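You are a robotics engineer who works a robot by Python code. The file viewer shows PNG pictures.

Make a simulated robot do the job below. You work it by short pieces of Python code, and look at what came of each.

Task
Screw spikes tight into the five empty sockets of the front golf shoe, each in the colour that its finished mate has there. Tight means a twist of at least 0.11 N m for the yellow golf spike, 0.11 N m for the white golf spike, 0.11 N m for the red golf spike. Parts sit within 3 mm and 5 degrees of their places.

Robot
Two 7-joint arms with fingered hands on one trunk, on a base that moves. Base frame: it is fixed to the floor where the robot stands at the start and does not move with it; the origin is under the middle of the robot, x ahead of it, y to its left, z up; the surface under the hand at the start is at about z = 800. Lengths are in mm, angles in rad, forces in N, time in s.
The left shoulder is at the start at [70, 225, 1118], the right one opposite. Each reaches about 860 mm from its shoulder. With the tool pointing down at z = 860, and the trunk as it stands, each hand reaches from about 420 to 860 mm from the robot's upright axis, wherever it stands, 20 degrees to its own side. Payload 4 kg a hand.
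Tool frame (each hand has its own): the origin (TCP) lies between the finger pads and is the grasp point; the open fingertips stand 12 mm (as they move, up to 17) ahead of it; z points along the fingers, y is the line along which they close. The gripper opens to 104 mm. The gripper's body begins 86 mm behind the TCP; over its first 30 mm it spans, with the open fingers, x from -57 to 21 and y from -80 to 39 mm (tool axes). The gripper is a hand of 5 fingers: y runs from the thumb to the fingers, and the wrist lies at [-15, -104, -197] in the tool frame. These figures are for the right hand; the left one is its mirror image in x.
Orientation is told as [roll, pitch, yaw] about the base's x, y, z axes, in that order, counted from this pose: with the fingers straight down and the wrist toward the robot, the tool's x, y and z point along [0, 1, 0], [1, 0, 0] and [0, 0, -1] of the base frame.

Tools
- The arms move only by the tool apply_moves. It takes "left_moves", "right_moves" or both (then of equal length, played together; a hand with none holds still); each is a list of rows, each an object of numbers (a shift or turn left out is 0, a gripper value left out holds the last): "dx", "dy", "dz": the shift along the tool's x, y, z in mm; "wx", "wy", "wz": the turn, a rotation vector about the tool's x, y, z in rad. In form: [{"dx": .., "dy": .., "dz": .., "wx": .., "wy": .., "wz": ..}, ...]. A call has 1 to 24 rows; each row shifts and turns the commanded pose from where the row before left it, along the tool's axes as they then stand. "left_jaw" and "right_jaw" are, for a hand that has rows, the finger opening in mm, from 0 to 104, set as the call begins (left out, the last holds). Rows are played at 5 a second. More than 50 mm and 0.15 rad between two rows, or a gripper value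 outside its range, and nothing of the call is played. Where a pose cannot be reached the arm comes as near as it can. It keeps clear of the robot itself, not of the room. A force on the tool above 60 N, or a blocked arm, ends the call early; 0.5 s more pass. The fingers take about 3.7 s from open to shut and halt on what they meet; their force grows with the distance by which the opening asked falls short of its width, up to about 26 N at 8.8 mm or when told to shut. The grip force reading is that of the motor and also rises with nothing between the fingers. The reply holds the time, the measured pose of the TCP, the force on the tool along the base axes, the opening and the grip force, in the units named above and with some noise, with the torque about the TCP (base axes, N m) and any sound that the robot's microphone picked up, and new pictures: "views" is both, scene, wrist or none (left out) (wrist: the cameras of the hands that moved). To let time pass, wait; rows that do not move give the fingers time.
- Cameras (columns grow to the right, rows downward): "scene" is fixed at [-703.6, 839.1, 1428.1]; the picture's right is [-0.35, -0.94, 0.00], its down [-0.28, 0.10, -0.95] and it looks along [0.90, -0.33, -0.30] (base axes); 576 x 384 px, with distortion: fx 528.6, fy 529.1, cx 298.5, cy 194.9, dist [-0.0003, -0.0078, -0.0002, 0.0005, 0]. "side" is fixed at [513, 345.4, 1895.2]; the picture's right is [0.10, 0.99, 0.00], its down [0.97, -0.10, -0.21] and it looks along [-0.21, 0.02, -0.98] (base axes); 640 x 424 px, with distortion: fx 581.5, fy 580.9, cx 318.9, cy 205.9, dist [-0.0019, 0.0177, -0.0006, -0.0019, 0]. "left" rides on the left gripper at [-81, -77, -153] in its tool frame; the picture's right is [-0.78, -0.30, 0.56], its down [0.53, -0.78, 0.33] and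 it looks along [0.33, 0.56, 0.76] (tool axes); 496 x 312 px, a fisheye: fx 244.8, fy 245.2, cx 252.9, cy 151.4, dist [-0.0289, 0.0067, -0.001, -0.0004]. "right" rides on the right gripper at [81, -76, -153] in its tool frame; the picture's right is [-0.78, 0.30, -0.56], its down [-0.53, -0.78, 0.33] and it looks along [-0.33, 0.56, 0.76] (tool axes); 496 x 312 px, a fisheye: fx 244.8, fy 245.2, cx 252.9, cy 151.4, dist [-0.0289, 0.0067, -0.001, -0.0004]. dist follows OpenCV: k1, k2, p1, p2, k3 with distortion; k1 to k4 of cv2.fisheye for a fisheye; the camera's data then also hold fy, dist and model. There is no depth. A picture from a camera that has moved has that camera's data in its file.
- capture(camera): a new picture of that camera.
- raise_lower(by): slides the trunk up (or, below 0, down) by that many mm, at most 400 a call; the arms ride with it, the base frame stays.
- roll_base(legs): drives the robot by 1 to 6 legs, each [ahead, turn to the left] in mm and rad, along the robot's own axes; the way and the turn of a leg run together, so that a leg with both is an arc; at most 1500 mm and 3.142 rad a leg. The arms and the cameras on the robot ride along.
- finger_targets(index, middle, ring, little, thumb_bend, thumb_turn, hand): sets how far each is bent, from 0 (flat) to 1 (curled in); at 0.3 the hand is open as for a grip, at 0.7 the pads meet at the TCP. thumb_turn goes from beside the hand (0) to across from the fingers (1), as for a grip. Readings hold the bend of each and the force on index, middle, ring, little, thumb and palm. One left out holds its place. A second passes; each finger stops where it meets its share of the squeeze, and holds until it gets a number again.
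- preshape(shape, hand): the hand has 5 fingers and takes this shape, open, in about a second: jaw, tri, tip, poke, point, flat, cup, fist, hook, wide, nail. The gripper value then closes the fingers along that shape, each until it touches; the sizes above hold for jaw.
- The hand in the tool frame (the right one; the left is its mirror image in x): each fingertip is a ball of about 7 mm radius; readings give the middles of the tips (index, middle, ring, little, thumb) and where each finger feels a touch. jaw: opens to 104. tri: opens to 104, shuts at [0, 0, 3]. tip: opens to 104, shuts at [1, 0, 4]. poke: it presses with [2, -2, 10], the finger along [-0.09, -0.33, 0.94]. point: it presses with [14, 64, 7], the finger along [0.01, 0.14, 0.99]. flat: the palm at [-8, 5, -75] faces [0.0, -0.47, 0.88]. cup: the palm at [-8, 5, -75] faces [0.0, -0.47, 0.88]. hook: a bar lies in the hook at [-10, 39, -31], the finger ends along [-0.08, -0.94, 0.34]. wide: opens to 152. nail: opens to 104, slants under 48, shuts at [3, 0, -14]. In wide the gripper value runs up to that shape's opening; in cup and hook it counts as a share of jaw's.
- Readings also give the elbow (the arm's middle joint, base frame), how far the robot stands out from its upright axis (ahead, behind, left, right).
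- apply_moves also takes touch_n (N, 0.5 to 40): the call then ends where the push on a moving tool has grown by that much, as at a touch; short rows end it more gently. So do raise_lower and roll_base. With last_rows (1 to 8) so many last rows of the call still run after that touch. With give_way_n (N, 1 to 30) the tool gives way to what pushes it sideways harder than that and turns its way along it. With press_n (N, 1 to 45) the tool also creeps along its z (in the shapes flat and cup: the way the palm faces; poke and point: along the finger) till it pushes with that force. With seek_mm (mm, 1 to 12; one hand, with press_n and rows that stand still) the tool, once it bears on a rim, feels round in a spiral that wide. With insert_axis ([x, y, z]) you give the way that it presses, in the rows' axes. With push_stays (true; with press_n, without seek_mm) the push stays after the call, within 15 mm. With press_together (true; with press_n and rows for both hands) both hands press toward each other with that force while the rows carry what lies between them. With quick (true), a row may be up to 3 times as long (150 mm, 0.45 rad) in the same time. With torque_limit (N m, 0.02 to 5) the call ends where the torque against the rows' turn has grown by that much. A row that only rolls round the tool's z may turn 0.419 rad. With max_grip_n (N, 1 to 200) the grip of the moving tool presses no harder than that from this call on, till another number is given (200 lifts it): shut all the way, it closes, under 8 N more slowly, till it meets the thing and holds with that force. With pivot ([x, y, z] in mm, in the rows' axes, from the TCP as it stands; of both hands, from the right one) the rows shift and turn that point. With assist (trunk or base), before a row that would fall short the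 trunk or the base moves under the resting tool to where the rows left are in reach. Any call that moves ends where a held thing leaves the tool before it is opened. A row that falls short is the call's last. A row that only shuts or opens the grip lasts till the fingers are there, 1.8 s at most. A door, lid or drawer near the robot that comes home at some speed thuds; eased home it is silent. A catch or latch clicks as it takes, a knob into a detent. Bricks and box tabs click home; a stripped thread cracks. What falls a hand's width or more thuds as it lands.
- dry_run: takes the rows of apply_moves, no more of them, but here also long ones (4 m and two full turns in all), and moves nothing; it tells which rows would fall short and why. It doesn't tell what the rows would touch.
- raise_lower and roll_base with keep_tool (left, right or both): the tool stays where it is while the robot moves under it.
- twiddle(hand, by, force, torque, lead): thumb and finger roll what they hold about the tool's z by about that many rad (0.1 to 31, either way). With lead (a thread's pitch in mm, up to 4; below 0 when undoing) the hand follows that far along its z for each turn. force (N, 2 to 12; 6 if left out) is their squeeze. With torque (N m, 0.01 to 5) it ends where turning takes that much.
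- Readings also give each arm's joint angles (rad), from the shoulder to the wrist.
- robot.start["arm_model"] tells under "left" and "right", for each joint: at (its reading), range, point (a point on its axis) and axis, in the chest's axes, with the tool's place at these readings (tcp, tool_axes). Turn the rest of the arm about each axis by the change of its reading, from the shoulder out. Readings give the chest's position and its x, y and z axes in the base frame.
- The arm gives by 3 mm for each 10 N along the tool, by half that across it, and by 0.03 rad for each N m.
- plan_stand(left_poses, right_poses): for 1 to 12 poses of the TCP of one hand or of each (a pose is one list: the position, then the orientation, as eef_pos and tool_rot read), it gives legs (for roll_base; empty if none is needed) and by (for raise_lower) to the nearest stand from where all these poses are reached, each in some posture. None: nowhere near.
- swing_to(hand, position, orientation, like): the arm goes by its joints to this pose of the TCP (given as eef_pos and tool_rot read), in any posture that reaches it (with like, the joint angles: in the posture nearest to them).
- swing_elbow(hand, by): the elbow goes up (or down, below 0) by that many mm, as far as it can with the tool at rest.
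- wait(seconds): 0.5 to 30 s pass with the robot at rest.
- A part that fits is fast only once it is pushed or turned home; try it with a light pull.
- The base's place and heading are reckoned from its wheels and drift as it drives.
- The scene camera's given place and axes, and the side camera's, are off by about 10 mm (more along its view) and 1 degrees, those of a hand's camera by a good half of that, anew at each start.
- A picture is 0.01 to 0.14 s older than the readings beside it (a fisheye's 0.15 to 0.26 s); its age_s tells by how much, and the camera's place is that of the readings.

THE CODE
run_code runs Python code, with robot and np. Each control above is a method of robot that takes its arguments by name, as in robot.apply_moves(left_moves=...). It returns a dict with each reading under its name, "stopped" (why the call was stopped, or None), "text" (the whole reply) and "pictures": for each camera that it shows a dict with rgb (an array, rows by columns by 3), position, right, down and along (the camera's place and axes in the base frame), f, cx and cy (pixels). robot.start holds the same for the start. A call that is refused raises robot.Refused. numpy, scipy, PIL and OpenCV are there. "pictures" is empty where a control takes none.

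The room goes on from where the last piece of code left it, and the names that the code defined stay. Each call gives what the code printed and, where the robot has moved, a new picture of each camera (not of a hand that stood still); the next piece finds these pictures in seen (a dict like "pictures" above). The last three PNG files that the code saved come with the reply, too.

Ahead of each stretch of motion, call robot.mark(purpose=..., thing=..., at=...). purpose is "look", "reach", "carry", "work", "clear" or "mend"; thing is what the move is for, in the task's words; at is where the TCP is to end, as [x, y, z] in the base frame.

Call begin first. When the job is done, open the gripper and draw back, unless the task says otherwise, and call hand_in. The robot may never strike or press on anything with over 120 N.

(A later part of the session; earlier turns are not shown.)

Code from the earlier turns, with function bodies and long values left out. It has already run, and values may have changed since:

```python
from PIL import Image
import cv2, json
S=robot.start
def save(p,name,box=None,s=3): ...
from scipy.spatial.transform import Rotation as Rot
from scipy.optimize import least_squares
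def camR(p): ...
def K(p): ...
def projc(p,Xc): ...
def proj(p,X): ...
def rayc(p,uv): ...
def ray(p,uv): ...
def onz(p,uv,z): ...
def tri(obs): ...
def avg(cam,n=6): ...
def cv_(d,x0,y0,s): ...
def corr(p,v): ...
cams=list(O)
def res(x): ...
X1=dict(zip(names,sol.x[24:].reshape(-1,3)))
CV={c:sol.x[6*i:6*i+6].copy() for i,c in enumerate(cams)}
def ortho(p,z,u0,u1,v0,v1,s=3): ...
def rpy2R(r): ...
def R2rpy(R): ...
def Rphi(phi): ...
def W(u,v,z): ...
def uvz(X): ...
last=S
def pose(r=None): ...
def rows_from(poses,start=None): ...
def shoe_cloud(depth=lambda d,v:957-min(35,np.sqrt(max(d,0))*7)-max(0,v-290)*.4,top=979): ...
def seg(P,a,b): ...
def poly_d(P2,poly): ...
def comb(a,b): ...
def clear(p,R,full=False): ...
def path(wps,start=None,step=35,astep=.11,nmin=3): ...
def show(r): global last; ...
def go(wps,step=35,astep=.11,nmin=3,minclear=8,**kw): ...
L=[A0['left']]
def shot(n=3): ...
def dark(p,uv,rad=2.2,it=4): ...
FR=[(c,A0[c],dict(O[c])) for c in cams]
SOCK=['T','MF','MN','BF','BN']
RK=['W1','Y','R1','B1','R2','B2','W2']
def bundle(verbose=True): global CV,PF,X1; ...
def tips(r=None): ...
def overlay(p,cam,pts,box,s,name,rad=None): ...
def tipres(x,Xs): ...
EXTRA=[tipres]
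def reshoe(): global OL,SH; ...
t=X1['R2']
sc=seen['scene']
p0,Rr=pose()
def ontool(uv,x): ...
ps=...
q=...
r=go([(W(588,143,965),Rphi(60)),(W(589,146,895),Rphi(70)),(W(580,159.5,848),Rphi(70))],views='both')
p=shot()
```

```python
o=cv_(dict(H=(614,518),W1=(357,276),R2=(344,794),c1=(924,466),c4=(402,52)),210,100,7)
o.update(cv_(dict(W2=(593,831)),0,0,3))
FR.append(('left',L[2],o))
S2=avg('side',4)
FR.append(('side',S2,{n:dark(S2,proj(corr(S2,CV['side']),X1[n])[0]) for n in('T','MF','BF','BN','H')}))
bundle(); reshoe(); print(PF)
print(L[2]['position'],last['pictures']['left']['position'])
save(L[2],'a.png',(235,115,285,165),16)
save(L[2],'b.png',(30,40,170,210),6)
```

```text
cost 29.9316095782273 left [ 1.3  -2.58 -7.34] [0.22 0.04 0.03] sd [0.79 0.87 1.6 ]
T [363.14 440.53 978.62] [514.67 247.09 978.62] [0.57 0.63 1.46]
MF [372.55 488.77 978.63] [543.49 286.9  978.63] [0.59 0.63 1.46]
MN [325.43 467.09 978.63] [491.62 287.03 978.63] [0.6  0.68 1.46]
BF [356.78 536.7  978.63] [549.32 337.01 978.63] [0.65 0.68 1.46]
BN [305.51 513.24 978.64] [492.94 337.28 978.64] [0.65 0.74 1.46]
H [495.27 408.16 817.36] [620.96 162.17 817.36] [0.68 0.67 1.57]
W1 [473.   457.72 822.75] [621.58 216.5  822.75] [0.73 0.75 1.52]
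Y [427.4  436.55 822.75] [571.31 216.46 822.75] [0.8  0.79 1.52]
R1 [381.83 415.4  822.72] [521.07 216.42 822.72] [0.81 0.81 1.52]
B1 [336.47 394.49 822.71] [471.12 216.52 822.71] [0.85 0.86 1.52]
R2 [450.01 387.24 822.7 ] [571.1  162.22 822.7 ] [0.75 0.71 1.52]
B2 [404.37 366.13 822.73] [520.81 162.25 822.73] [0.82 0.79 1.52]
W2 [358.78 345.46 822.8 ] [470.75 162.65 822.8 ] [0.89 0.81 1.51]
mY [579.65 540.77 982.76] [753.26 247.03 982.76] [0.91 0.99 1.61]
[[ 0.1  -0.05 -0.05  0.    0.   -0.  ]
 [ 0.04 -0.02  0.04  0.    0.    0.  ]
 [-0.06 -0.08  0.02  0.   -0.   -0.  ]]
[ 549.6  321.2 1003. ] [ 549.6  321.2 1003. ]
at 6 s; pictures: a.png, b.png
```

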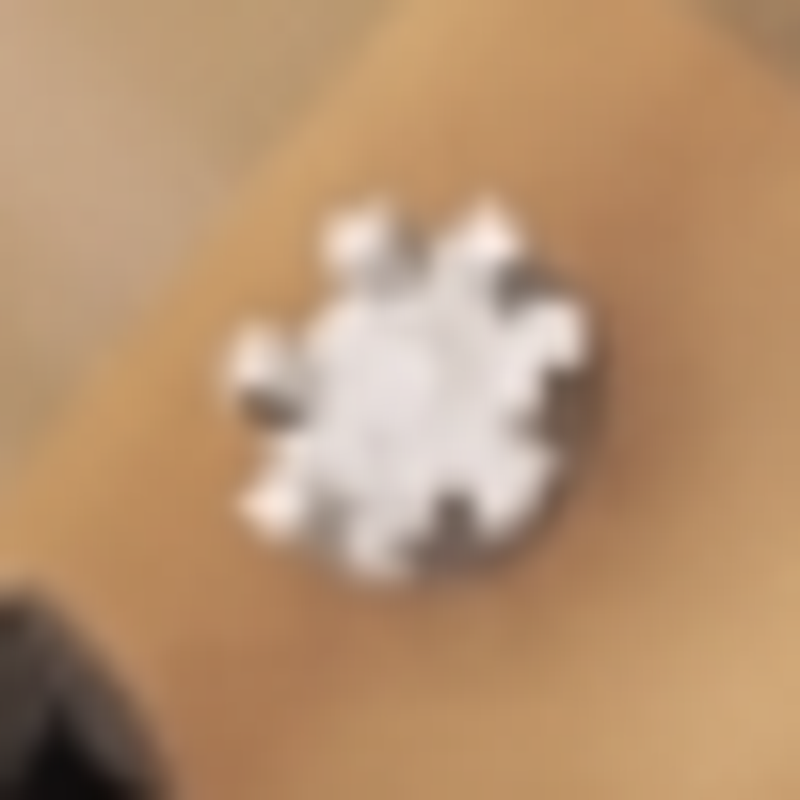

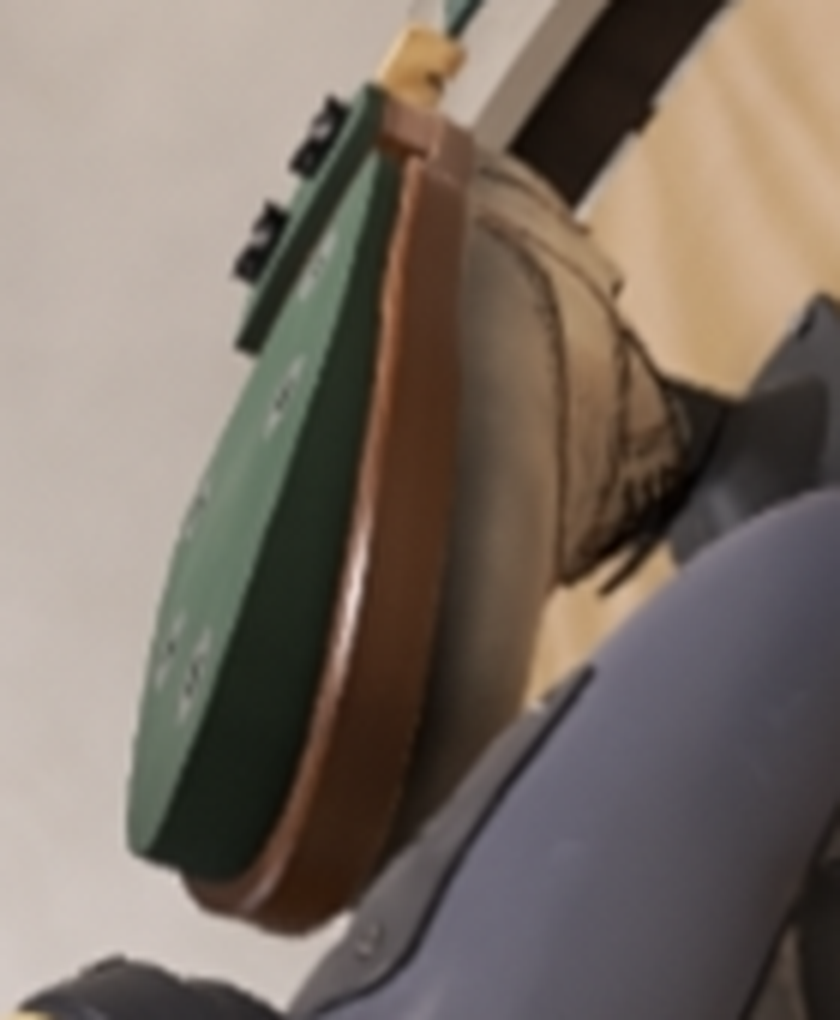

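```python
GOFF=np.array([.3,-.6,0])
def over(X,z,R): 
    q=np.r_[X[:2],z]-R@GOFF; return q,R
Rg=Rphi(70)
r=go([over(X1['R2'],834,Rg)],step=10,left_jaw=34); print(r['left_fingertips'])
r=go([over(X1['R2'],826,Rg)],step=1.2,touch_n=1.5,views='wrist'); print(r['text'])
p=shot(); overlay(p,'left',[X1[n] for n in RK+['H']]+list(tips()[[0,4]]),(200,130,320,260),8,'a.png')
```

```text
rows 4 clear 17.3
t 7.0 stop: None | pos [450.4 386.3 834.9] uvz [571.05 161.2  834.9 ] rot [-0.001, -0.003, 1.652] F [0.5, -0.4, 0.2] T [-0.01, 0.04, -0.01] w 35.1 gf 0.0 ff [0.0, 0.0, 0.0, 0.0, 0.1, 0.1]
[[0.1, 23.3, 4.4], [8.9, -3.0, -47.2], [25.6, -7.3, -55.4], [36.0, -8.3, -60.9], [-0.2, -25.4, 2.7]]
rows 9 clear 20.3
t 8.1 stop: stopped in row 3 (left hand): the force on the tool changed by as much as was asked; the commanded pose now lies on the row's line, as far along as the tool got | pos [450.8 388.6 834.4] uvz [572.38 163.12 834.4 ] rot [-0.001, -0.003, 1.652] F [0.9, 0.3, 1.4] T [0.02, 0.02, -0.01] w 35.7 gf 0.1 ff [0.4, 0.0, 0.0, 0.0, 0.4, 0.0]
clock: 8.1
left_eef_pos: [450.8, 388.6, 834.4]
left_tool_rot: [-0.001, -0.003, 1.652]
left_force: [0.9, 0.3, 1.4]
left_wrist_torque: [0.02, 0.02, -0.01]
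left_gripper_width: 35.7
left_gripper_force: 0.1
left_shape: tip
left_bend: [0.57, 0.93, 0.95, 0.96, 0.56, 1.0]
left_finger forces: [0.4, 0.0, 0.0, 0.0, 0.4, 0.0]
left_fingertips: [[0.1, 23.3, 4.4], [8.9, -3.0, -47.2], [25.6, -7.3, -55.4], [36.0, -8.3, -60.9], [-0.2, -25.4, 2.7]]
left_touch: [[-2.5, 26.0, 12.6], -, -, -, [-3.7, -27.7, 11.9]]
left_joint angles: [-0.984, 2.372, 0.469, 1.965, 1.415, -1.395, 2.704]
left_elbow: [284.0, 448.2, 1238.9]
right_eef_pos: [434.6, 80.4, 1187.8]
right_tool_rot: [0.0, 0.0, 0.0]
right_force: [-1.3, 0.3, -0.2]
right_wrist_torque: [-0.01, 0.01, -0.02]
right_gripper_width: 103.8
right_gripper_force: 0.0
right_shape: jaw
right_bend: [0.3, 0.3, 0.3, 0.3, 0.3, 0.97]
right_finger forces: [0.0, 0.1, 0.0, 0.0, 0.1, 0.0]
right_fingertips: [[5.9, 58.0, 2.6], [-11.8, 58.4, 4.3], [-28.3, 58.3, -0.1], [-43.2, 57.0, -18.6], [0.2, -59.3, 2.4]]
right_joint angles: [2.168, 0.089, -1.34, 1.611, -1.613, 1.798, -1.628]
right_elbow: [340.7, -237.5, 1307.1]
left joints allow a turn about the tool's z of: [6.283, -0.698]
trunk travel left (down, up): [-613.0, 327.0]
robot x, y, heading: [-0.9, -0.3, 0.003]
stands out: [510.0, 270.0, 529.0, 308.0]
chest position: [-0.3, -0.2, 1118.8]
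chest axes: [[1.0, 0.0, -0.0001], [0.0, 1.0, -0.0001], [0.0001, 0.0001, 1.0]]
stopped in row 3 (left hand): the force on the tool changed by as much as was asked; the commanded pose now lies on the row's line, as far along as the tool got
at 8 s; pictures: scene, left, side, a.png
```

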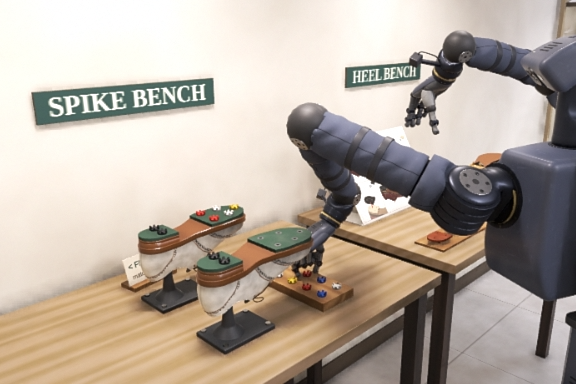

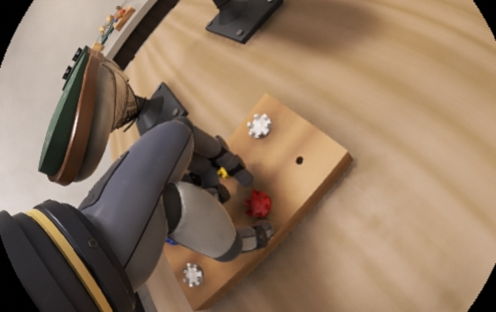

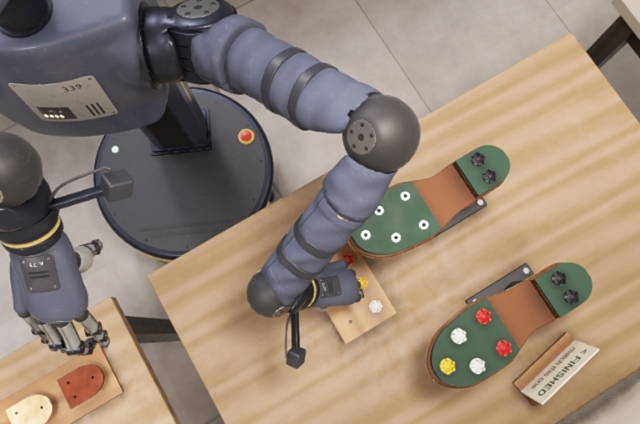

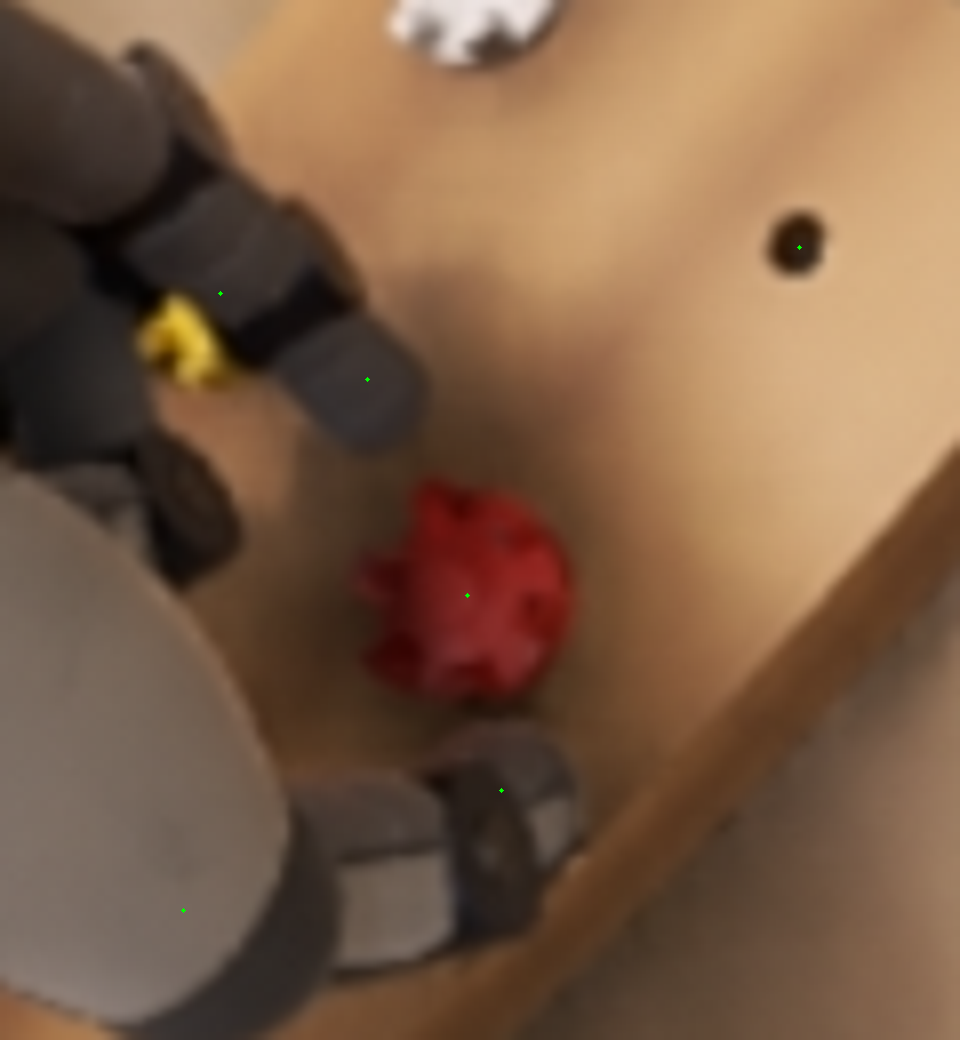

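```python
o=cv_(dict(H=(796,243),R2=(468,594)),200,130,8)
save(L[3],'a.png',(160,80,370,312),5)
FR.append(('left',L[3],o))
PRI={'left':np.array([5,5,10]),'right':np.array([5,5,10]),'scene':np.array([8,8,16]),'side':np.array([8,8,16])}
PFS=np.array([.5,.5,.5,.002,.002,.002])
def bundle(verbose=True):
    global CV,X1,PF
    names=list(X1); nl=[i for i,f in enumerate(FR) if f[0]=='left']
    def res(x):
        out=[]; Xs=dict(zip(names,x[24:24+3*len(names)].reshape(-1,3))); pf=x[24+3*len(names):].reshape(-1,6)
        for j,(c,p,o) in enumerate(FR):
            i=cams.index(c); v=x[6*i:6*i+6]; P=np.array([Xs[n] for n in o])
            if c=='left':
                e=pf[nl.index(j)]; t0=pose(p.get('st',S))[0]
                P=Rot.from_rotvec(e[3:]).apply(P-t0)+t0+e[:3]
            w=np.array([1/.15 if n in SOCK+['H'] else 1/.45 for n in o])
            out+=list(((proj(corr(p,v),P)-np.array(list(o.values())))*w[:,None]).ravel())
        for i,c in enumerate(cams):
            v=x[6*i:6*i+6]; k=1 if c in('scene','side') else .55
            out+=list(v[:3]/PRI[c])+list(v[3:]/(k*.013))
        out+=list((pf/PFS).ravel())
        for g,s in((SOCK,.05),(RK,.2),(['H','c1','c2','c3','c4'],.3),(['mY','mWN','mWF','mRN','mRF'],.3)):
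            z=np.array([Xs[n][2] for n in g]); out+=list((z-z.mean())/s)
        for f in EXTRA: out+=list(f(x,Xs))
        return np.array(out)
    s=least_squares(res,np.r_[np.concatenate([CV[c] for c in cams]),np.array([X1[n] for n in names]).ravel(),np.zeros(6*len(nl))],x_scale='jac',loss='soft_l1',f_scale=2)
    CV={c:s.x[6*i:6*i+6].copy() for i,c in enumerate(cams)}; X1=dict(zip(names,s.x[24:24+3*len(names)].reshape(-1,3))); PF=s.x[24+3*len(names):].reshape(-1,6)
    sd=np.sqrt(np.diag(np.linalg.inv(s.jac.T@s.jac)))
    if verbose:
        print('cost',s.cost,'left',CV['left'][:3],np.degrees(CV['left'][3:]),'sd',sd[:3],[CV[c][:3] for c in cams[1:]])
        for n in SOCK+['H']+RK+['mY']: i=names.index(n); print(n,X1[n],uvz(X1[n]),sd[24+3*i:27+3*i])
        print(PF*[1,1,1,1000,1000,1000])
def intool(X,r=None):
    p,R=pose(r); return (X-p)@R
bundle(); print(intool(X1['R2']))
EXTRA=[tipres,lambda x,Xs:[(Xs['H'][2]-822.2)/.5]]
bundle(); print(intool(X1['R2']))
sc=avg('scene'); overlay(sc,'scene',list(tips()[[0,4]])+[X1['R2']],(285,240,335,290),16,'b.png')
```

```text
cost 26.93756903733944 left [ 1.2  -2.4  -7.84] [0.27 0.02 0.03] sd [0.83 0.92 1.82] [array([-7.7 ,  5.68,  3.65]), array([  8.93,  -7.63, -12.44]), array([1.62, 0.09, 1.71])]
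T [363.12 440.56 978.89] [514.67 247.12 978.89] [0.61 0.7  1.6 ]
MF [372.55 488.82 978.9 ] [543.5  286.94 978.9 ] [0.64 0.7  1.6 ]
MN [325.4  467.13 978.9 ] [491.61 287.09 978.9 ] [0.65 0.77 1.6 ]
BF [356.78 536.76 978.9 ] [549.35 337.07 978.9 ] [0.73 0.76 1.6 ]
BN [305.48 513.3  978.9 ] [492.94 337.35 978.9 ] [0.73 0.84 1.6 ]
H [495.28 408.07 818.03] [620.93 162.08 818.03] [0.74 0.71 1.67]
W1 [472.99 457.67 823.25] [621.55 216.46 823.25] [0.79 0.79 1.61]
Y [427.43 436.49 823.24] [571.31 216.39 823.24] [0.85 0.83 1.61]
R1 [381.86 415.35 823.21] [521.08 216.37 823.21] [0.86 0.86 1.61]
B1 [336.49 394.46 823.2 ] [471.13 216.48 823.2 ] [0.91 0.93 1.61]
R2 [450.09 387.04 823.18] [571.08 162.   823.18] [0.8  0.73 1.61]
B2 [404.39 366.08 823.23] [520.81 162.19 823.23] [0.88 0.84 1.61]
W2 [358.81 345.4  823.29] [470.75 162.58 823.29] [0.95 0.86 1.6 ]
mY [579.75 540.69 983.18] [753.32 246.92 983.18] [0.99 1.08 1.78]
[[ 0.04  0.25 -0.01  0.78  0.25 -0.33]
 [-0.17 -0.07  0.07 -0.28 -0.9   0.87]
 [ 0.09 -0.31 -0.14 -0.39  0.4  -0.93]
 [ 0.03  0.17  0.08  0.17 -0.21  0.4 ]]
[ 0.84 -1.53 11.22]
cost 29.714662282542243 left [  0.58  -2.98 -10.7 ] [ 0.37 -0.06 -0.07] sd [0.81 0.94 1.42] [array([-5.72,  5.26,  4.96]), array([  7.9 , -10.42, -15.11]), array([ 3.45, -0.74, -0.07])]
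T [363.58 439.74 982.13] [514.74 246.18 982.13] [0.6 0.6 0.9]
MF [372.97 487.97 982.14] [543.53 286.   982.14] [0.64 0.6  0.9 ]
MN [325.86 466.26 982.14] [491.66 286.1  982.14] [0.64 0.66 0.9 ]
BF [357.18 535.86 982.14] [549.34 336.09 982.14] [0.73 0.66 0.91]
BN [305.94 512.37 982.14] [492.96 336.31 982.14] [0.72 0.73 0.91]
H [496.16 407.33 821.86] [621.42 161.05 821.86] [0.65 0.66 0.52]
W1 [473.8  456.96 826.8 ] [621.99 215.47 826.8 ] [0.73 0.75 0.69]
Y [428.34 435.71 826.79] [571.81 215.3  826.79] [0.77 0.77 0.69]
R1 [382.83 414.54 826.76] [521.62 215.23 826.76] [0.77 0.8  0.69]
B1 [337.55 393.63 826.74] [471.74 215.29 826.74] [0.8  0.86 0.69]
R2 [451.06 386.38 826.73] [571.68 160.99 826.73] [0.69 0.69 0.68]
B2 [405.39 365.35 826.77] [521.41 161.1  826.77] [0.77 0.79 0.69]
W2 [359.95 344.7  826.82] [471.5  161.47 826.82] [0.82 0.82 0.68]
mY [580.11 539.94 986.75] [753.33 246.08 986.75] [0.99 1.04 1.02]
[[-0.25  0.21 -0.    0.53  0.88 -0.04]
 [-0.15  0.03  0.    0.24 -0.72  0.72]
 [ 0.24 -0.3  -0.3  -0.3   0.25 -0.99]
 [ 0.16  0.08 -0.02  0.11 -0.16  0.28]]
[-0.07 -2.26  7.67]
at 8 s; pictures: a.png, b.png
```

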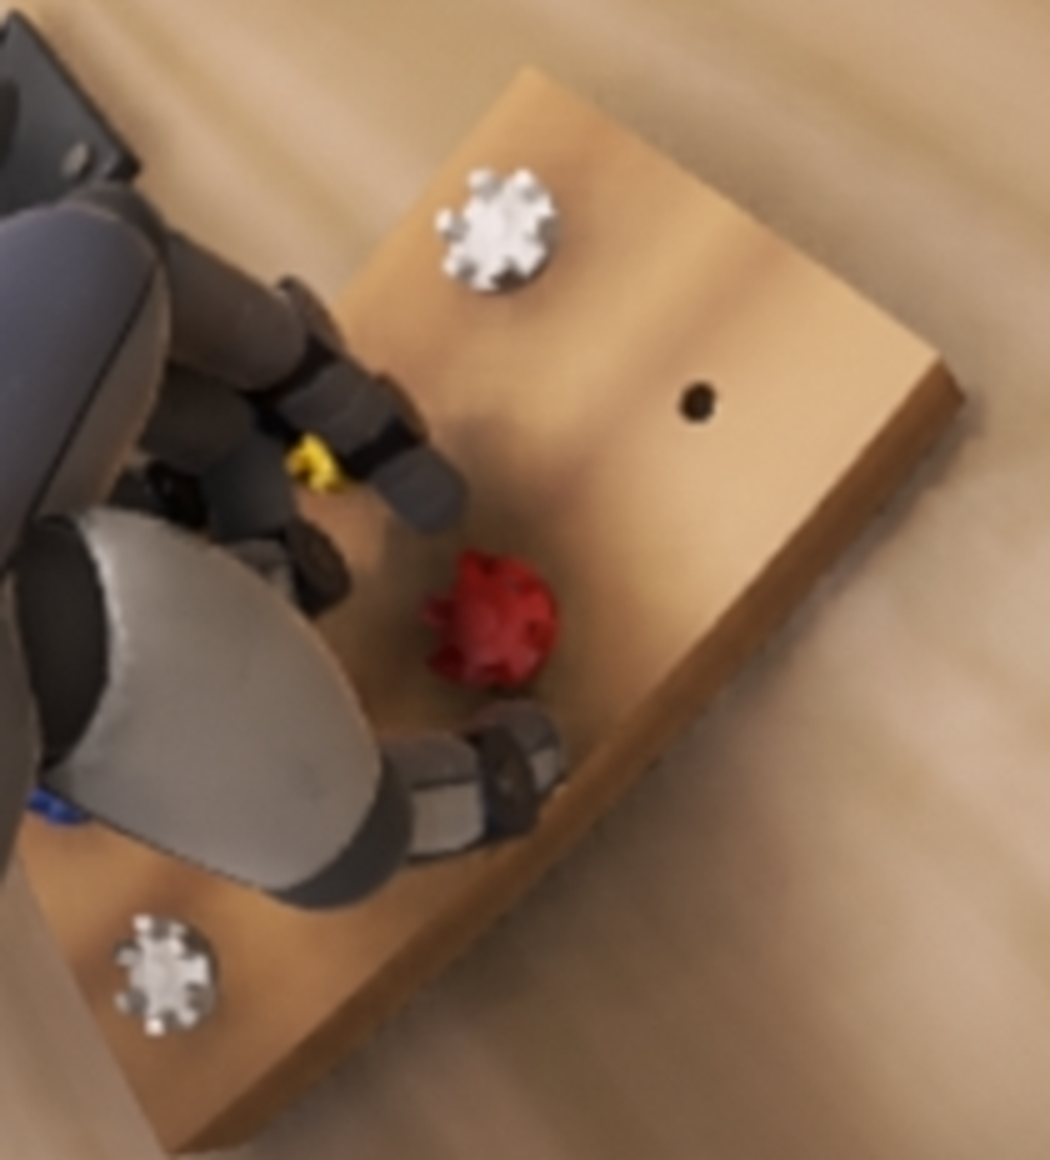

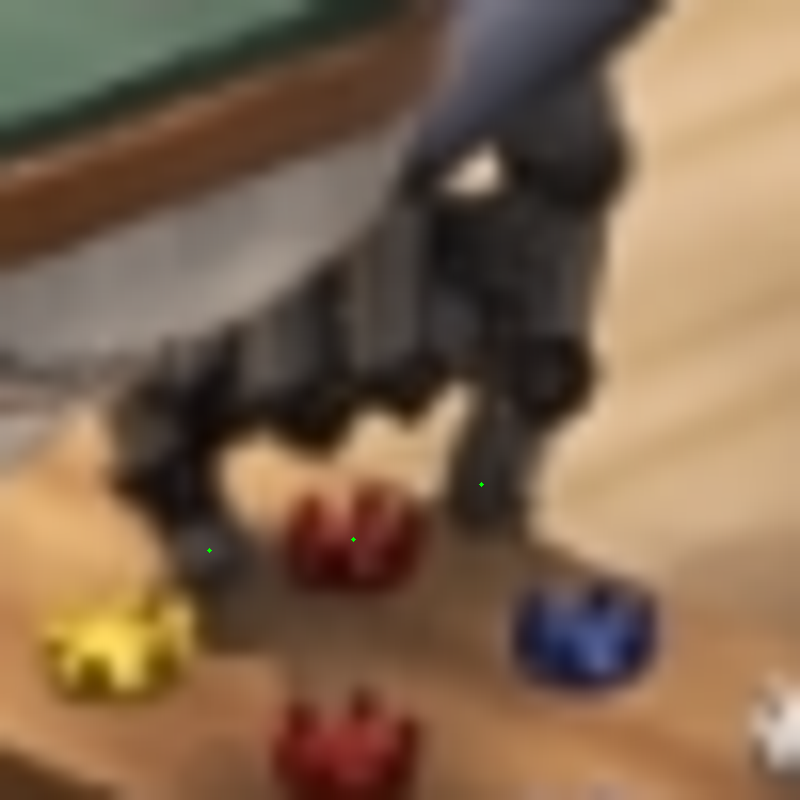

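```python
reshoe()
r=show(robot.apply_moves(left_moves=[dict(dy=-1.3,dz=-.5),{},{},{},{},{}],left_jaw=0,max_grip_n=8,views='wrist'))
print(r['left_fingertips'],r.get('left_touch'))
p=shot(); print(intool(X1['R2'])); overlay(p,'left',[X1[n] for n in RK+['H']]+list(tips()[[0,4]]),(200,130,320,260),8,'a.png')
```

```text
t 9.8 stop: None | pos [449.5 386.7 834. ] uvz [570.41 161.94 834.  ] rot [-0.001, -0.003, 1.654] F [-0.6, -0.1, 0.7] T [0.02, 0.02, -0.01] w 19.2 gf 8.2 ff [7.7, 0.0, 0.1, 0.0, 6.3, 0.1]
[[-0.7, 14.8, 4.5], [8.1, -2.8, -52.8], [25.3, -6.9, -60.9], [36.5, -8.1, -67.3], [-0.2, -17.4, 2.2]] [[-1.9, 11.1, 3.7], None, None, None, [-0.3, -11.5, 3.2]]
[-1.52 -0.47  7.27]
at 10 s; pictures: scene, left, side, a.png
```

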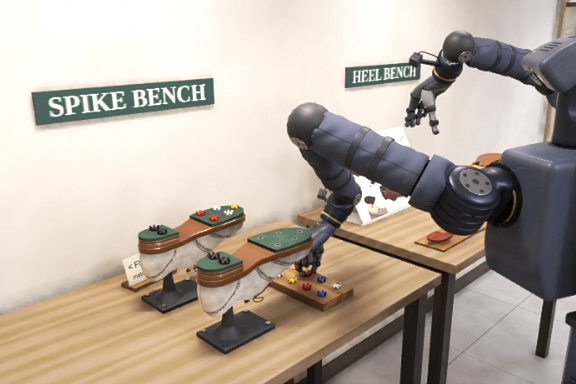

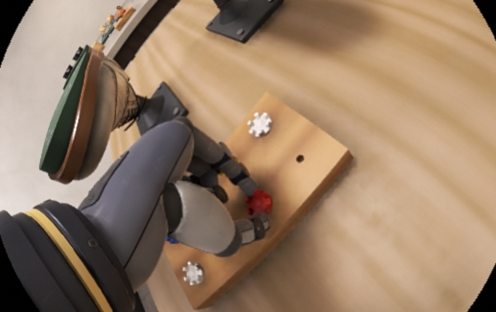

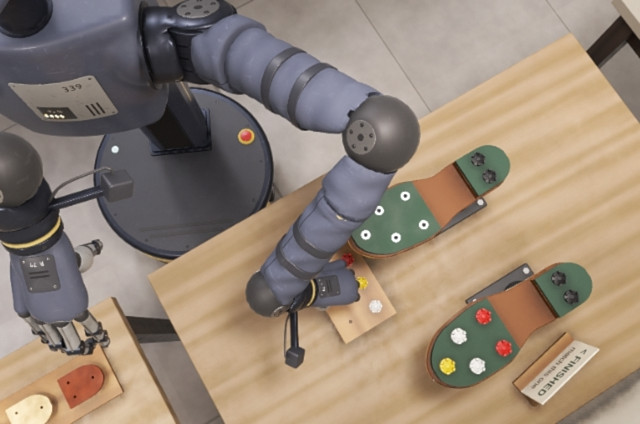

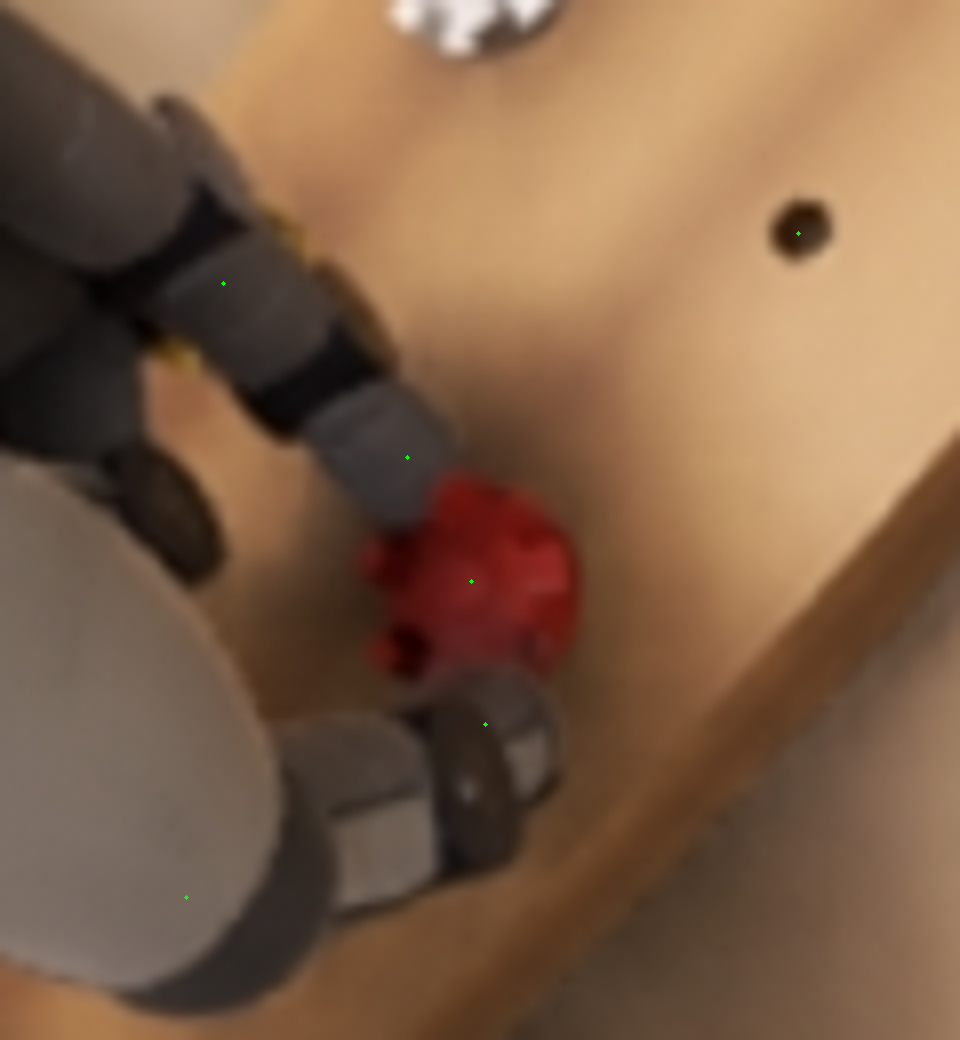

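```python
FR.append(('left',L[4],cv_(dict(H=(801,230),R2=(472,581)),200,130,8)))
robot.mark(purpose='carry',thing='red golf spike',at=[306,512,1000])
p0,Rc=pose()
r=go([(p0+[0,0,16],Rc)],step=7,views='wrist')
p=shot(); save(p,'b.png',(200,130,320,260),6)
assert r['stopped'] is None and r['left_gripper_width']>16
Rs=Rphi(30)
r=go([(W(590,143,885),Rphi(68)),(W(586,143,975),Rphi(58)),(W(555,215,1035),Rphi(44)),(np.r_[X1['BN'][:2],1022]-Rs@[-1.3,-.4,0],Rs)],views='both')
print(r['left_joint angles'],r['left_fingertips'],r.get('left_touch'))
p=shot(); overlay(p,'left',[X1[n] for n in SOCK]+list(tips()[[0,4]]),(200,100,400,290),6,'a.png')
```

```text
rows 4 clear 10.3
t 11.1 stop: None | pos [450.4 385.5 850. ] uvz [570.72 160.47 850.  ] rot [-0.001, -0.003, 1.654] F [0.0, -0.4, -0.1] T [0.01, -0.01, 0.02] w 18.1 gf 8.4 ff [6.4, 0.0, 0.0, 0.0, 6.4, 0.0]
rows 12 clear 17.9
t 14.3 stop: None | pos [ 305.5  513.3 1021.3] uvz [ 492.96  337.34 1021.3 ] rot [-0.004, 0.007, 0.958] F [0.3, 0.2, 0.2] T [-0.03, 0.02, 0.01] w 17.8 gf 7.9 ff [6.4, 0.1, 0.0, 0.1, 6.4, 0.0]
[0.885, 2.243, -0.78, 2.342, 1.386, -1.237, 1.342] [[-0.7, 14.8, 4.5], [7.6, -2.1, -58.9], [24.8, -4.0, -66.2], [36.5, -6.5, -70.1], [-1.2, -18.3, 3.1]] [[-0.9, 9.8, 3.5], None, None, None, [0.2, -11.1, 3.5]]
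at 14 s; pictures: scene, left, side, b.png, a.png
```

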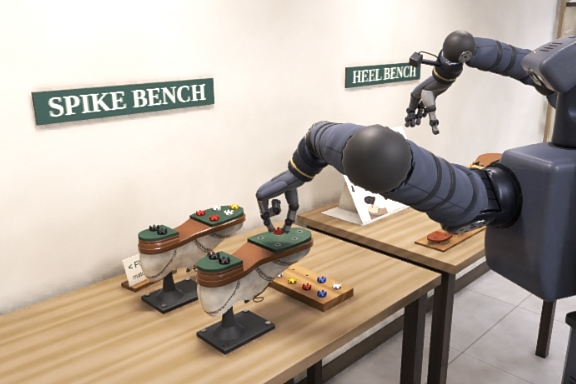

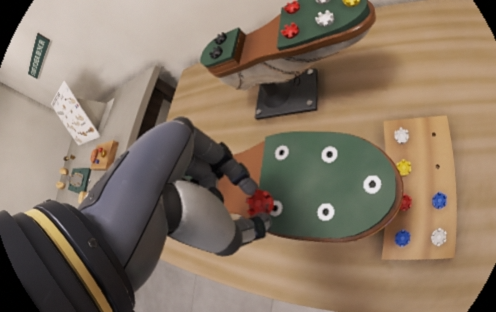

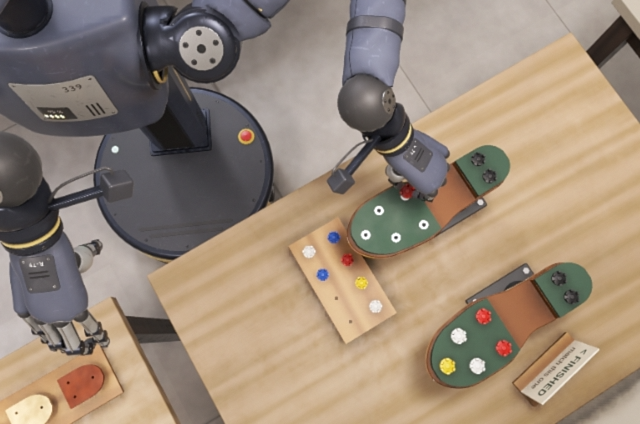

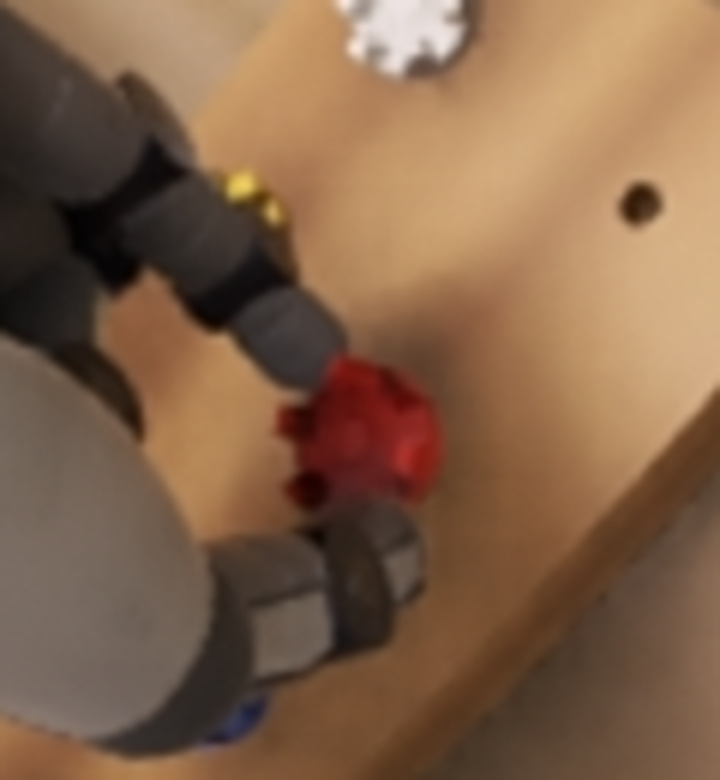

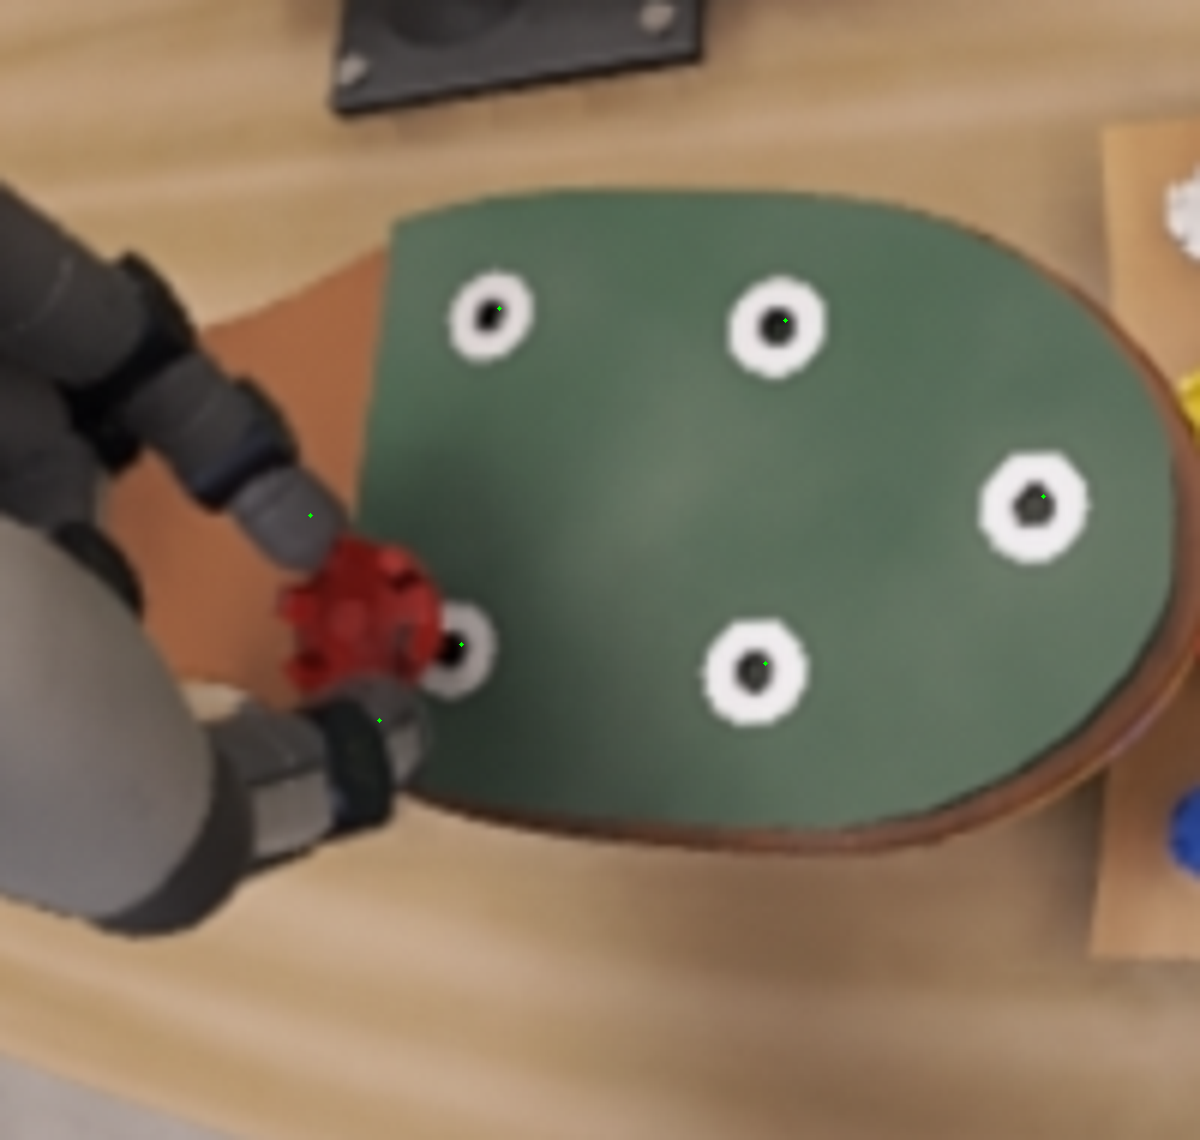

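```python
def ring(p,uv,rpx):
    # centre of bright ring from its outer edge; None if hidden
    g=p['rgb'].astype(np.float32)[...,2]; uv=np.array(uv,float)
    for it in range(3):
        a=np.linspace(0,2*np.pi,48,endpoint=False); rr=np.arange(.5*rpx,1.5*rpx,.1)
        v=cv2.remap(g,(uv[0]+np.outer(np.cos(a),rr)).astype(np.float32),(uv[1]+np.outer(np.sin(a),rr)).astype(np.float32),cv2.INTER_CUBIC)
        pts=[]
        for i in range(len(a)):
            j=np.argmax(v[i,:len(rr)//2]); hi=v[i,j]; lo=v[i,-1]
            if hi-lo<45: continue
            k=j+np.argmax(v[i,j:]<(hi+lo)/2); pts.append(uv+rr[k]*np.array([np.cos(a[i]),np.sin(a[i])]))
        if len(pts)<(30 if it<2 else 45): return None
        (cx,cy),ax,_=cv2.fitEllipse(np.array(pts,np.float32)); uv=np.array([cx,cy])
    return uv
def fitlocal(p,o,rs=.003):
    q=corr(p,CV['left']); t0,Rt=pose(p['st']); P=np.array([X1[n] if isinstance(n,str) else n for n in o])
    f=lambda e,P:Rot.from_rotvec(e[3:]).apply(P-t0)+t0+e[:3]
    w=np.array([1/.15 if n in SOCK+['H'] else 1/.5 for n in o])[:,None]
    s=least_squares(lambda e:np.r_[((proj(q,f(e,P))-np.array(list(o.values())))*w).ravel(),e[:3]/1.2,e[3:]/rs],np.zeros(6),x_scale='jac')
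    print('local e',s.x[:3],s.x[3:]*1000,'cost',round(s.cost,1),list(o))
    return lambda X:(f(s.x,X)-t0)@Rt
def socks(p,names):
    q=corr(p,CV['left']); o={}
    for n in names:
        uv=ring(p,proj(q,X1[n])[0],7.5*p['f']/np.linalg.norm(X1[n]-q['position']))
        if uv is not None: o[n]=uv
    return o
def px2tool(p,uv,z):
    q=corr(p,CV['left']); t0,Rt=pose(p['st']); d=ray(q,uv)[0]@Rt; o=(q['position']-t0)@Rt; return o+d*(z-o[2])/d[2]
p=L[-1]; o=socks(p,['T','MF','MN','BF']); print(o)
o2=dict(o); o2['H']=dark(p,(436,134),2.5)
FR.append(('left',p,o2)); PFS=np.array([.7,.7,.7,.002,.002,.002]); bundle()
f=fitlocal(p,o2); print('socket in tool',f(X1['BN']))
print('spike',px2tool(p,np.array([360,616])/6+[199.5,99.5],7.3),px2tool(L[4],np.array([472,581])/8+[199.5,129.5],7.3))
def spikeov(p,c,name=None,tilt=(0,0),zb=12.1):
    q=corr(p,CV['left']); t0,Rt=pose(p['st']); box=(235,178,285,228); s=14
    im=np.array(Image.fromarray(p['rgb']).crop(box).resize((50*s,50*s),Image.BICUBIC)); im=(255*(im/255.)**.7).astype(np.uint8)
    a=np.linspace(0,2*np.pi,60)
    for rad,z in((11,zb),(11,zb-9)):
        P=Rot.from_rotvec([tilt[0],tilt[1],0]).apply(np.c_[rad*np.cos(a),rad*np.sin(a),0*a+z-7.3])+[c[0],c[1],7.3]
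        for uv in (proj(q,t0+P@Rt.T)+.5-box[:2])*s: cv2.circle(im,tuple(int(round(x)) for x in uv),1,(0,255,0) if z==zb else (0,255,255),-1)
    if name: Image.fromarray(im).save(name)
    return im
Image.fromarray(np.hstack([spikeov(L[4],(-1.5,-.5)),spikeov(p,(-1.5,-.5))])).save('a.png')
sc=avg('scene'); overlay(sc,'scene',list(tips()[[0,4]])+[X1['BN']],(253,205,303,255),16,'b.png')
```

```text
{'T': array([371.82, 183.96]), 'MF': array([329.03, 154.05]), 'MN': array([325.37, 211.55]), 'BF': array([281.33, 152.18])}
cost 32.16650054249128 left [  0.78  -3.51 -11.49] [ 0.29 -0.13 -0.14] sd [0.72 0.87 1.24] [array([-2.92,  4.26,  2.31]), array([  6.65, -10.99, -17.29]), array([ 4.34, -0.68, -0.73])]
T [363.23 439.62 982.62] [514.37 246.22 982.62] [0.62 0.63 0.86]
MF [372.66 487.97 982.63] [543.25 286.13 982.63] [0.64 0.62 0.86]
MN [325.38 466.16 982.63] [491.19 286.21 982.63] [0.65 0.66 0.86]
BF [356.67 535.94 982.62] [548.9  336.37 982.62] [0.7  0.67 0.86]
BN [305.39 512.29 982.63] [492.44 336.47 982.63] [0.71 0.72 0.86]
H [496.25 407.61 821.86] [621.61 161.26 821.86] [0.66 0.68 0.52]
W1 [473.73 457.28 826.91] [622.06 215.8  826.91] [0.73 0.77 0.68]
Y [428.21 435.88 826.9 ] [571.76 215.51 826.9 ] [0.79 0.8  0.69]
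R1 [382.66 414.59 826.87] [521.47 215.34 826.87] [0.79 0.81 0.69]
B1 [337.32 393.54 826.85] [471.49 215.3  826.85] [0.83 0.86 0.69]
R2 [450.99 386.41 826.84] [571.64 161.05 826.84] [0.71 0.71 0.67]
B2 [405.35 365.34 826.88] [521.36 161.11 826.88] [0.8  0.81 0.69]
W2 [359.82 344.52 826.93] [471.3  161.36 826.93] [0.84 0.82 0.68]
mY [580.09 540.44 987.23] [753.52 246.54 987.23] [0.94 1.03 0.99]
[[-0.15  0.24 -0.27  0.28  0.85  0.11]
 [-0.11 -0.19 -0.1  -0.18 -0.9   0.63]
 [ 0.36 -0.44 -0.31 -0.23  0.34 -0.88]
 [ 0.27  0.06 -0.11  0.09 -0.13  0.24]
 [ 0.5   0.03  0.05  0.02 -0.07  0.03]
 [-1.07  0.31  0.16  0.43  0.3  -0.33]]
local e [-1.07  0.31  0.19] [ 0.57  0.28 -0.42] cost 0.8 ['T', 'MF', 'MN', 'BF', 'H']
socket in tool [ 0.74 -0.97 38.49]
spike [-1.64 -1.65  7.3 ] [-1.74 -0.48  7.3 ]
at 14 s; pictures: a.png, b.png
```

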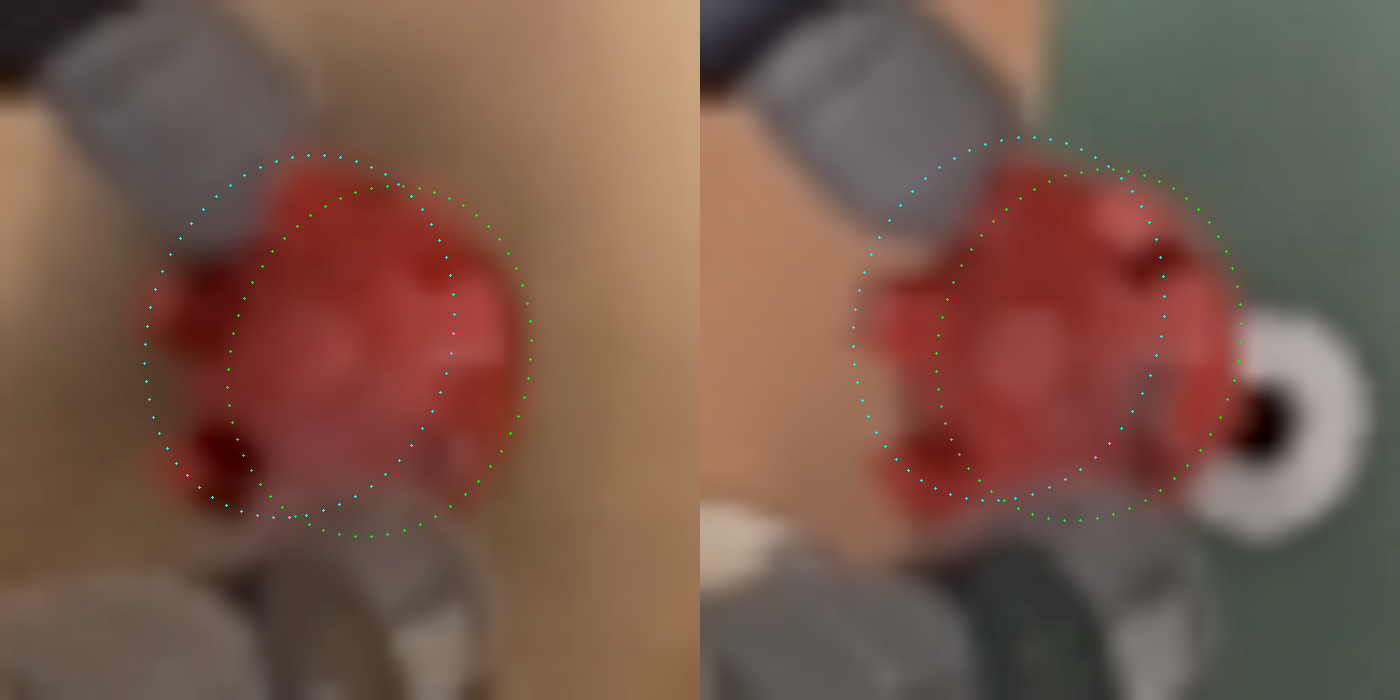

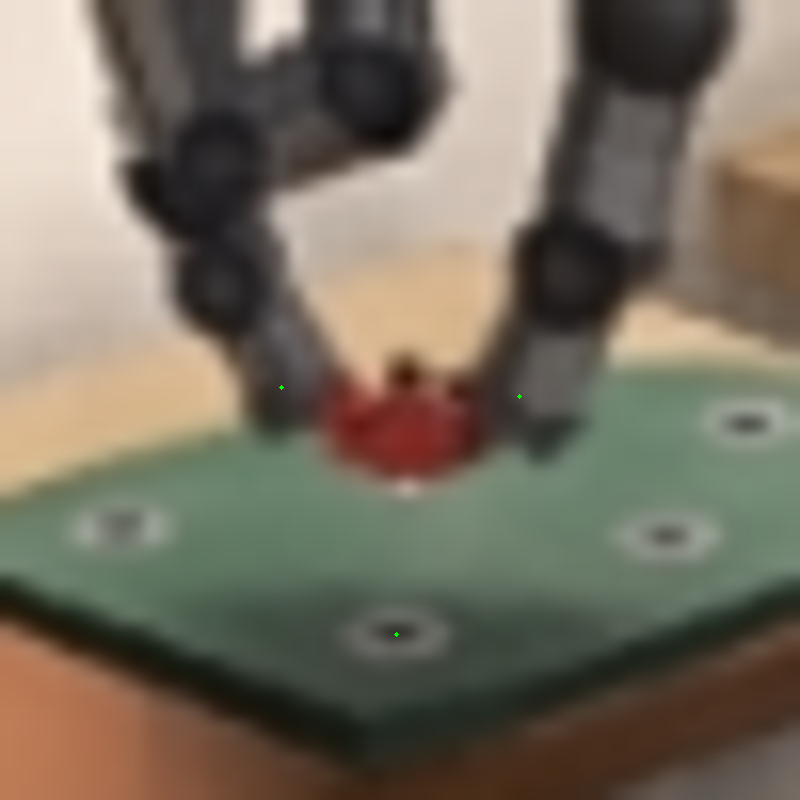

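```python
cs=[];rs=[]
for p in L:
    st=p.get('st',S); t0,Rt=pose(st); c=(p['position']-t0)@Rt; M=camR(p)@Rt; cs.append(c); rs.append(M)
    print(c,Rot.from_matrix(M@rs[0].T).as_rotvec()*1000,p['position']-st['pictures']['left']['position'],st['robot x, y, heading'],st['chest position'])
CT=np.mean(cs,0); CR=Rot.from_matrix(rs).mean().as_matrix(); print(CT)
p=robot.capture(camera='left')['pictures']['left']; print(p['position'],L[-1]['position'])
```

```text
[ -81.4   -75.44 -153.42] [0. 0. 0.] [-0.  0.  0.] [-0.9, -0.3, 0.003] [-0.3, -0.1, 1118.6]
[ -81.02  -75.04 -152.99] [-4.16 -0.86 -0.36] [0. 0. 0.] [-0.9, -0.3, 0.003] [-0.3, -0.0, 1118.6]
[ -82.12  -76.42 -154.37] [-3.06  0.22 -1.92] [0. 0. 0.] [-0.9, -0.3, 0.003] [0.0, -0.2, 1118.8]
[ -81.59  -76.4  -153.25] [-2.76 -1.52  0.59] [0. 0. 0.] [-0.9, -0.3, 0.003] [-0.3, -0.2, 1118.8]
[ -82.29  -75.93 -154.55] [-2.76 -2.58 -2.45] [0. 0. 0.] [-0.9, -0.3, 0.003] [-0.3, -0.1, 1118.8]
[ -82.65  -75.26 -153.64] [-4.23 -2.9  -1.13] [0. 0. 0.] [-0.9, -0.3, 0.003] [-0.2, -0.1, 1118.8]
[ -81.22  -76.43 -153.95] [-2.74 -1.23 -0.83] [0. 0. 0.] [-0.9, -0.3, 0.003] [-0.2, -0.2, 1118.1]
[ -81.76  -75.85 -153.74]
[ 328.1  405.3 1176.1] [ 328.1  405.3 1176.1]
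at 14 s; pictures: none, as the robot has not moved
```

```python
def cpose(p):
    Rt=camR(p).T@CR; return p['position']-Rt@CT,Rt
def fixst(p):
    st=dict(p.get('st',S)); t0,Rt=cpose(p); st['left_eef_pos']=t0; st['left_tool_rot']=R2rpy(Rt); p['st']=st
for p in L: fixst(p)
def shot(n=3):
    p=avg('left',n); p['st']=last; fixst(p); L.append(p); return p
bundle(False); print(CV['left'])
p=L[-1]; f=fitlocal(p,o2); print('socket in tool',f(X1['BN']), 'down in tool',(f(X1['BN'])-f(X1['BN']+[0,0,100]))/100)
f4=fitlocal(L[4],FR[-2][2]); c4=f4(X1['R2']); print('spike in rack',c4)
print('spike now',px2tool(p,np.array([360,616])/6+[199.5,99.5],7.3))
Image.fromarray(np.hstack([spikeov(L[4],c4),spikeov(p,c4)])).save('a.png')
```

```text
[  0.56  -3.96 -11.23   0.    -0.    -0.  ]
local e [-1.05  0.39  0.2 ] [ 0.35  0.3  -0.48] cost 0.7 ['T', 'MF', 'MN', 'BF', 'H']
socket in tool [ 0.33  0.05 38.62] down in tool [0.   0.01 1.  ]
local e [ 0.5  -0.01  0.18] [ 0.05 -0.11  0.1 ] cost 0.2 ['H', 'R2']
spike in rack [-1.23  0.07  7.57]
spike now [-2.13 -0.66  7.3 ]
at 14 s; pictures: a.png
```

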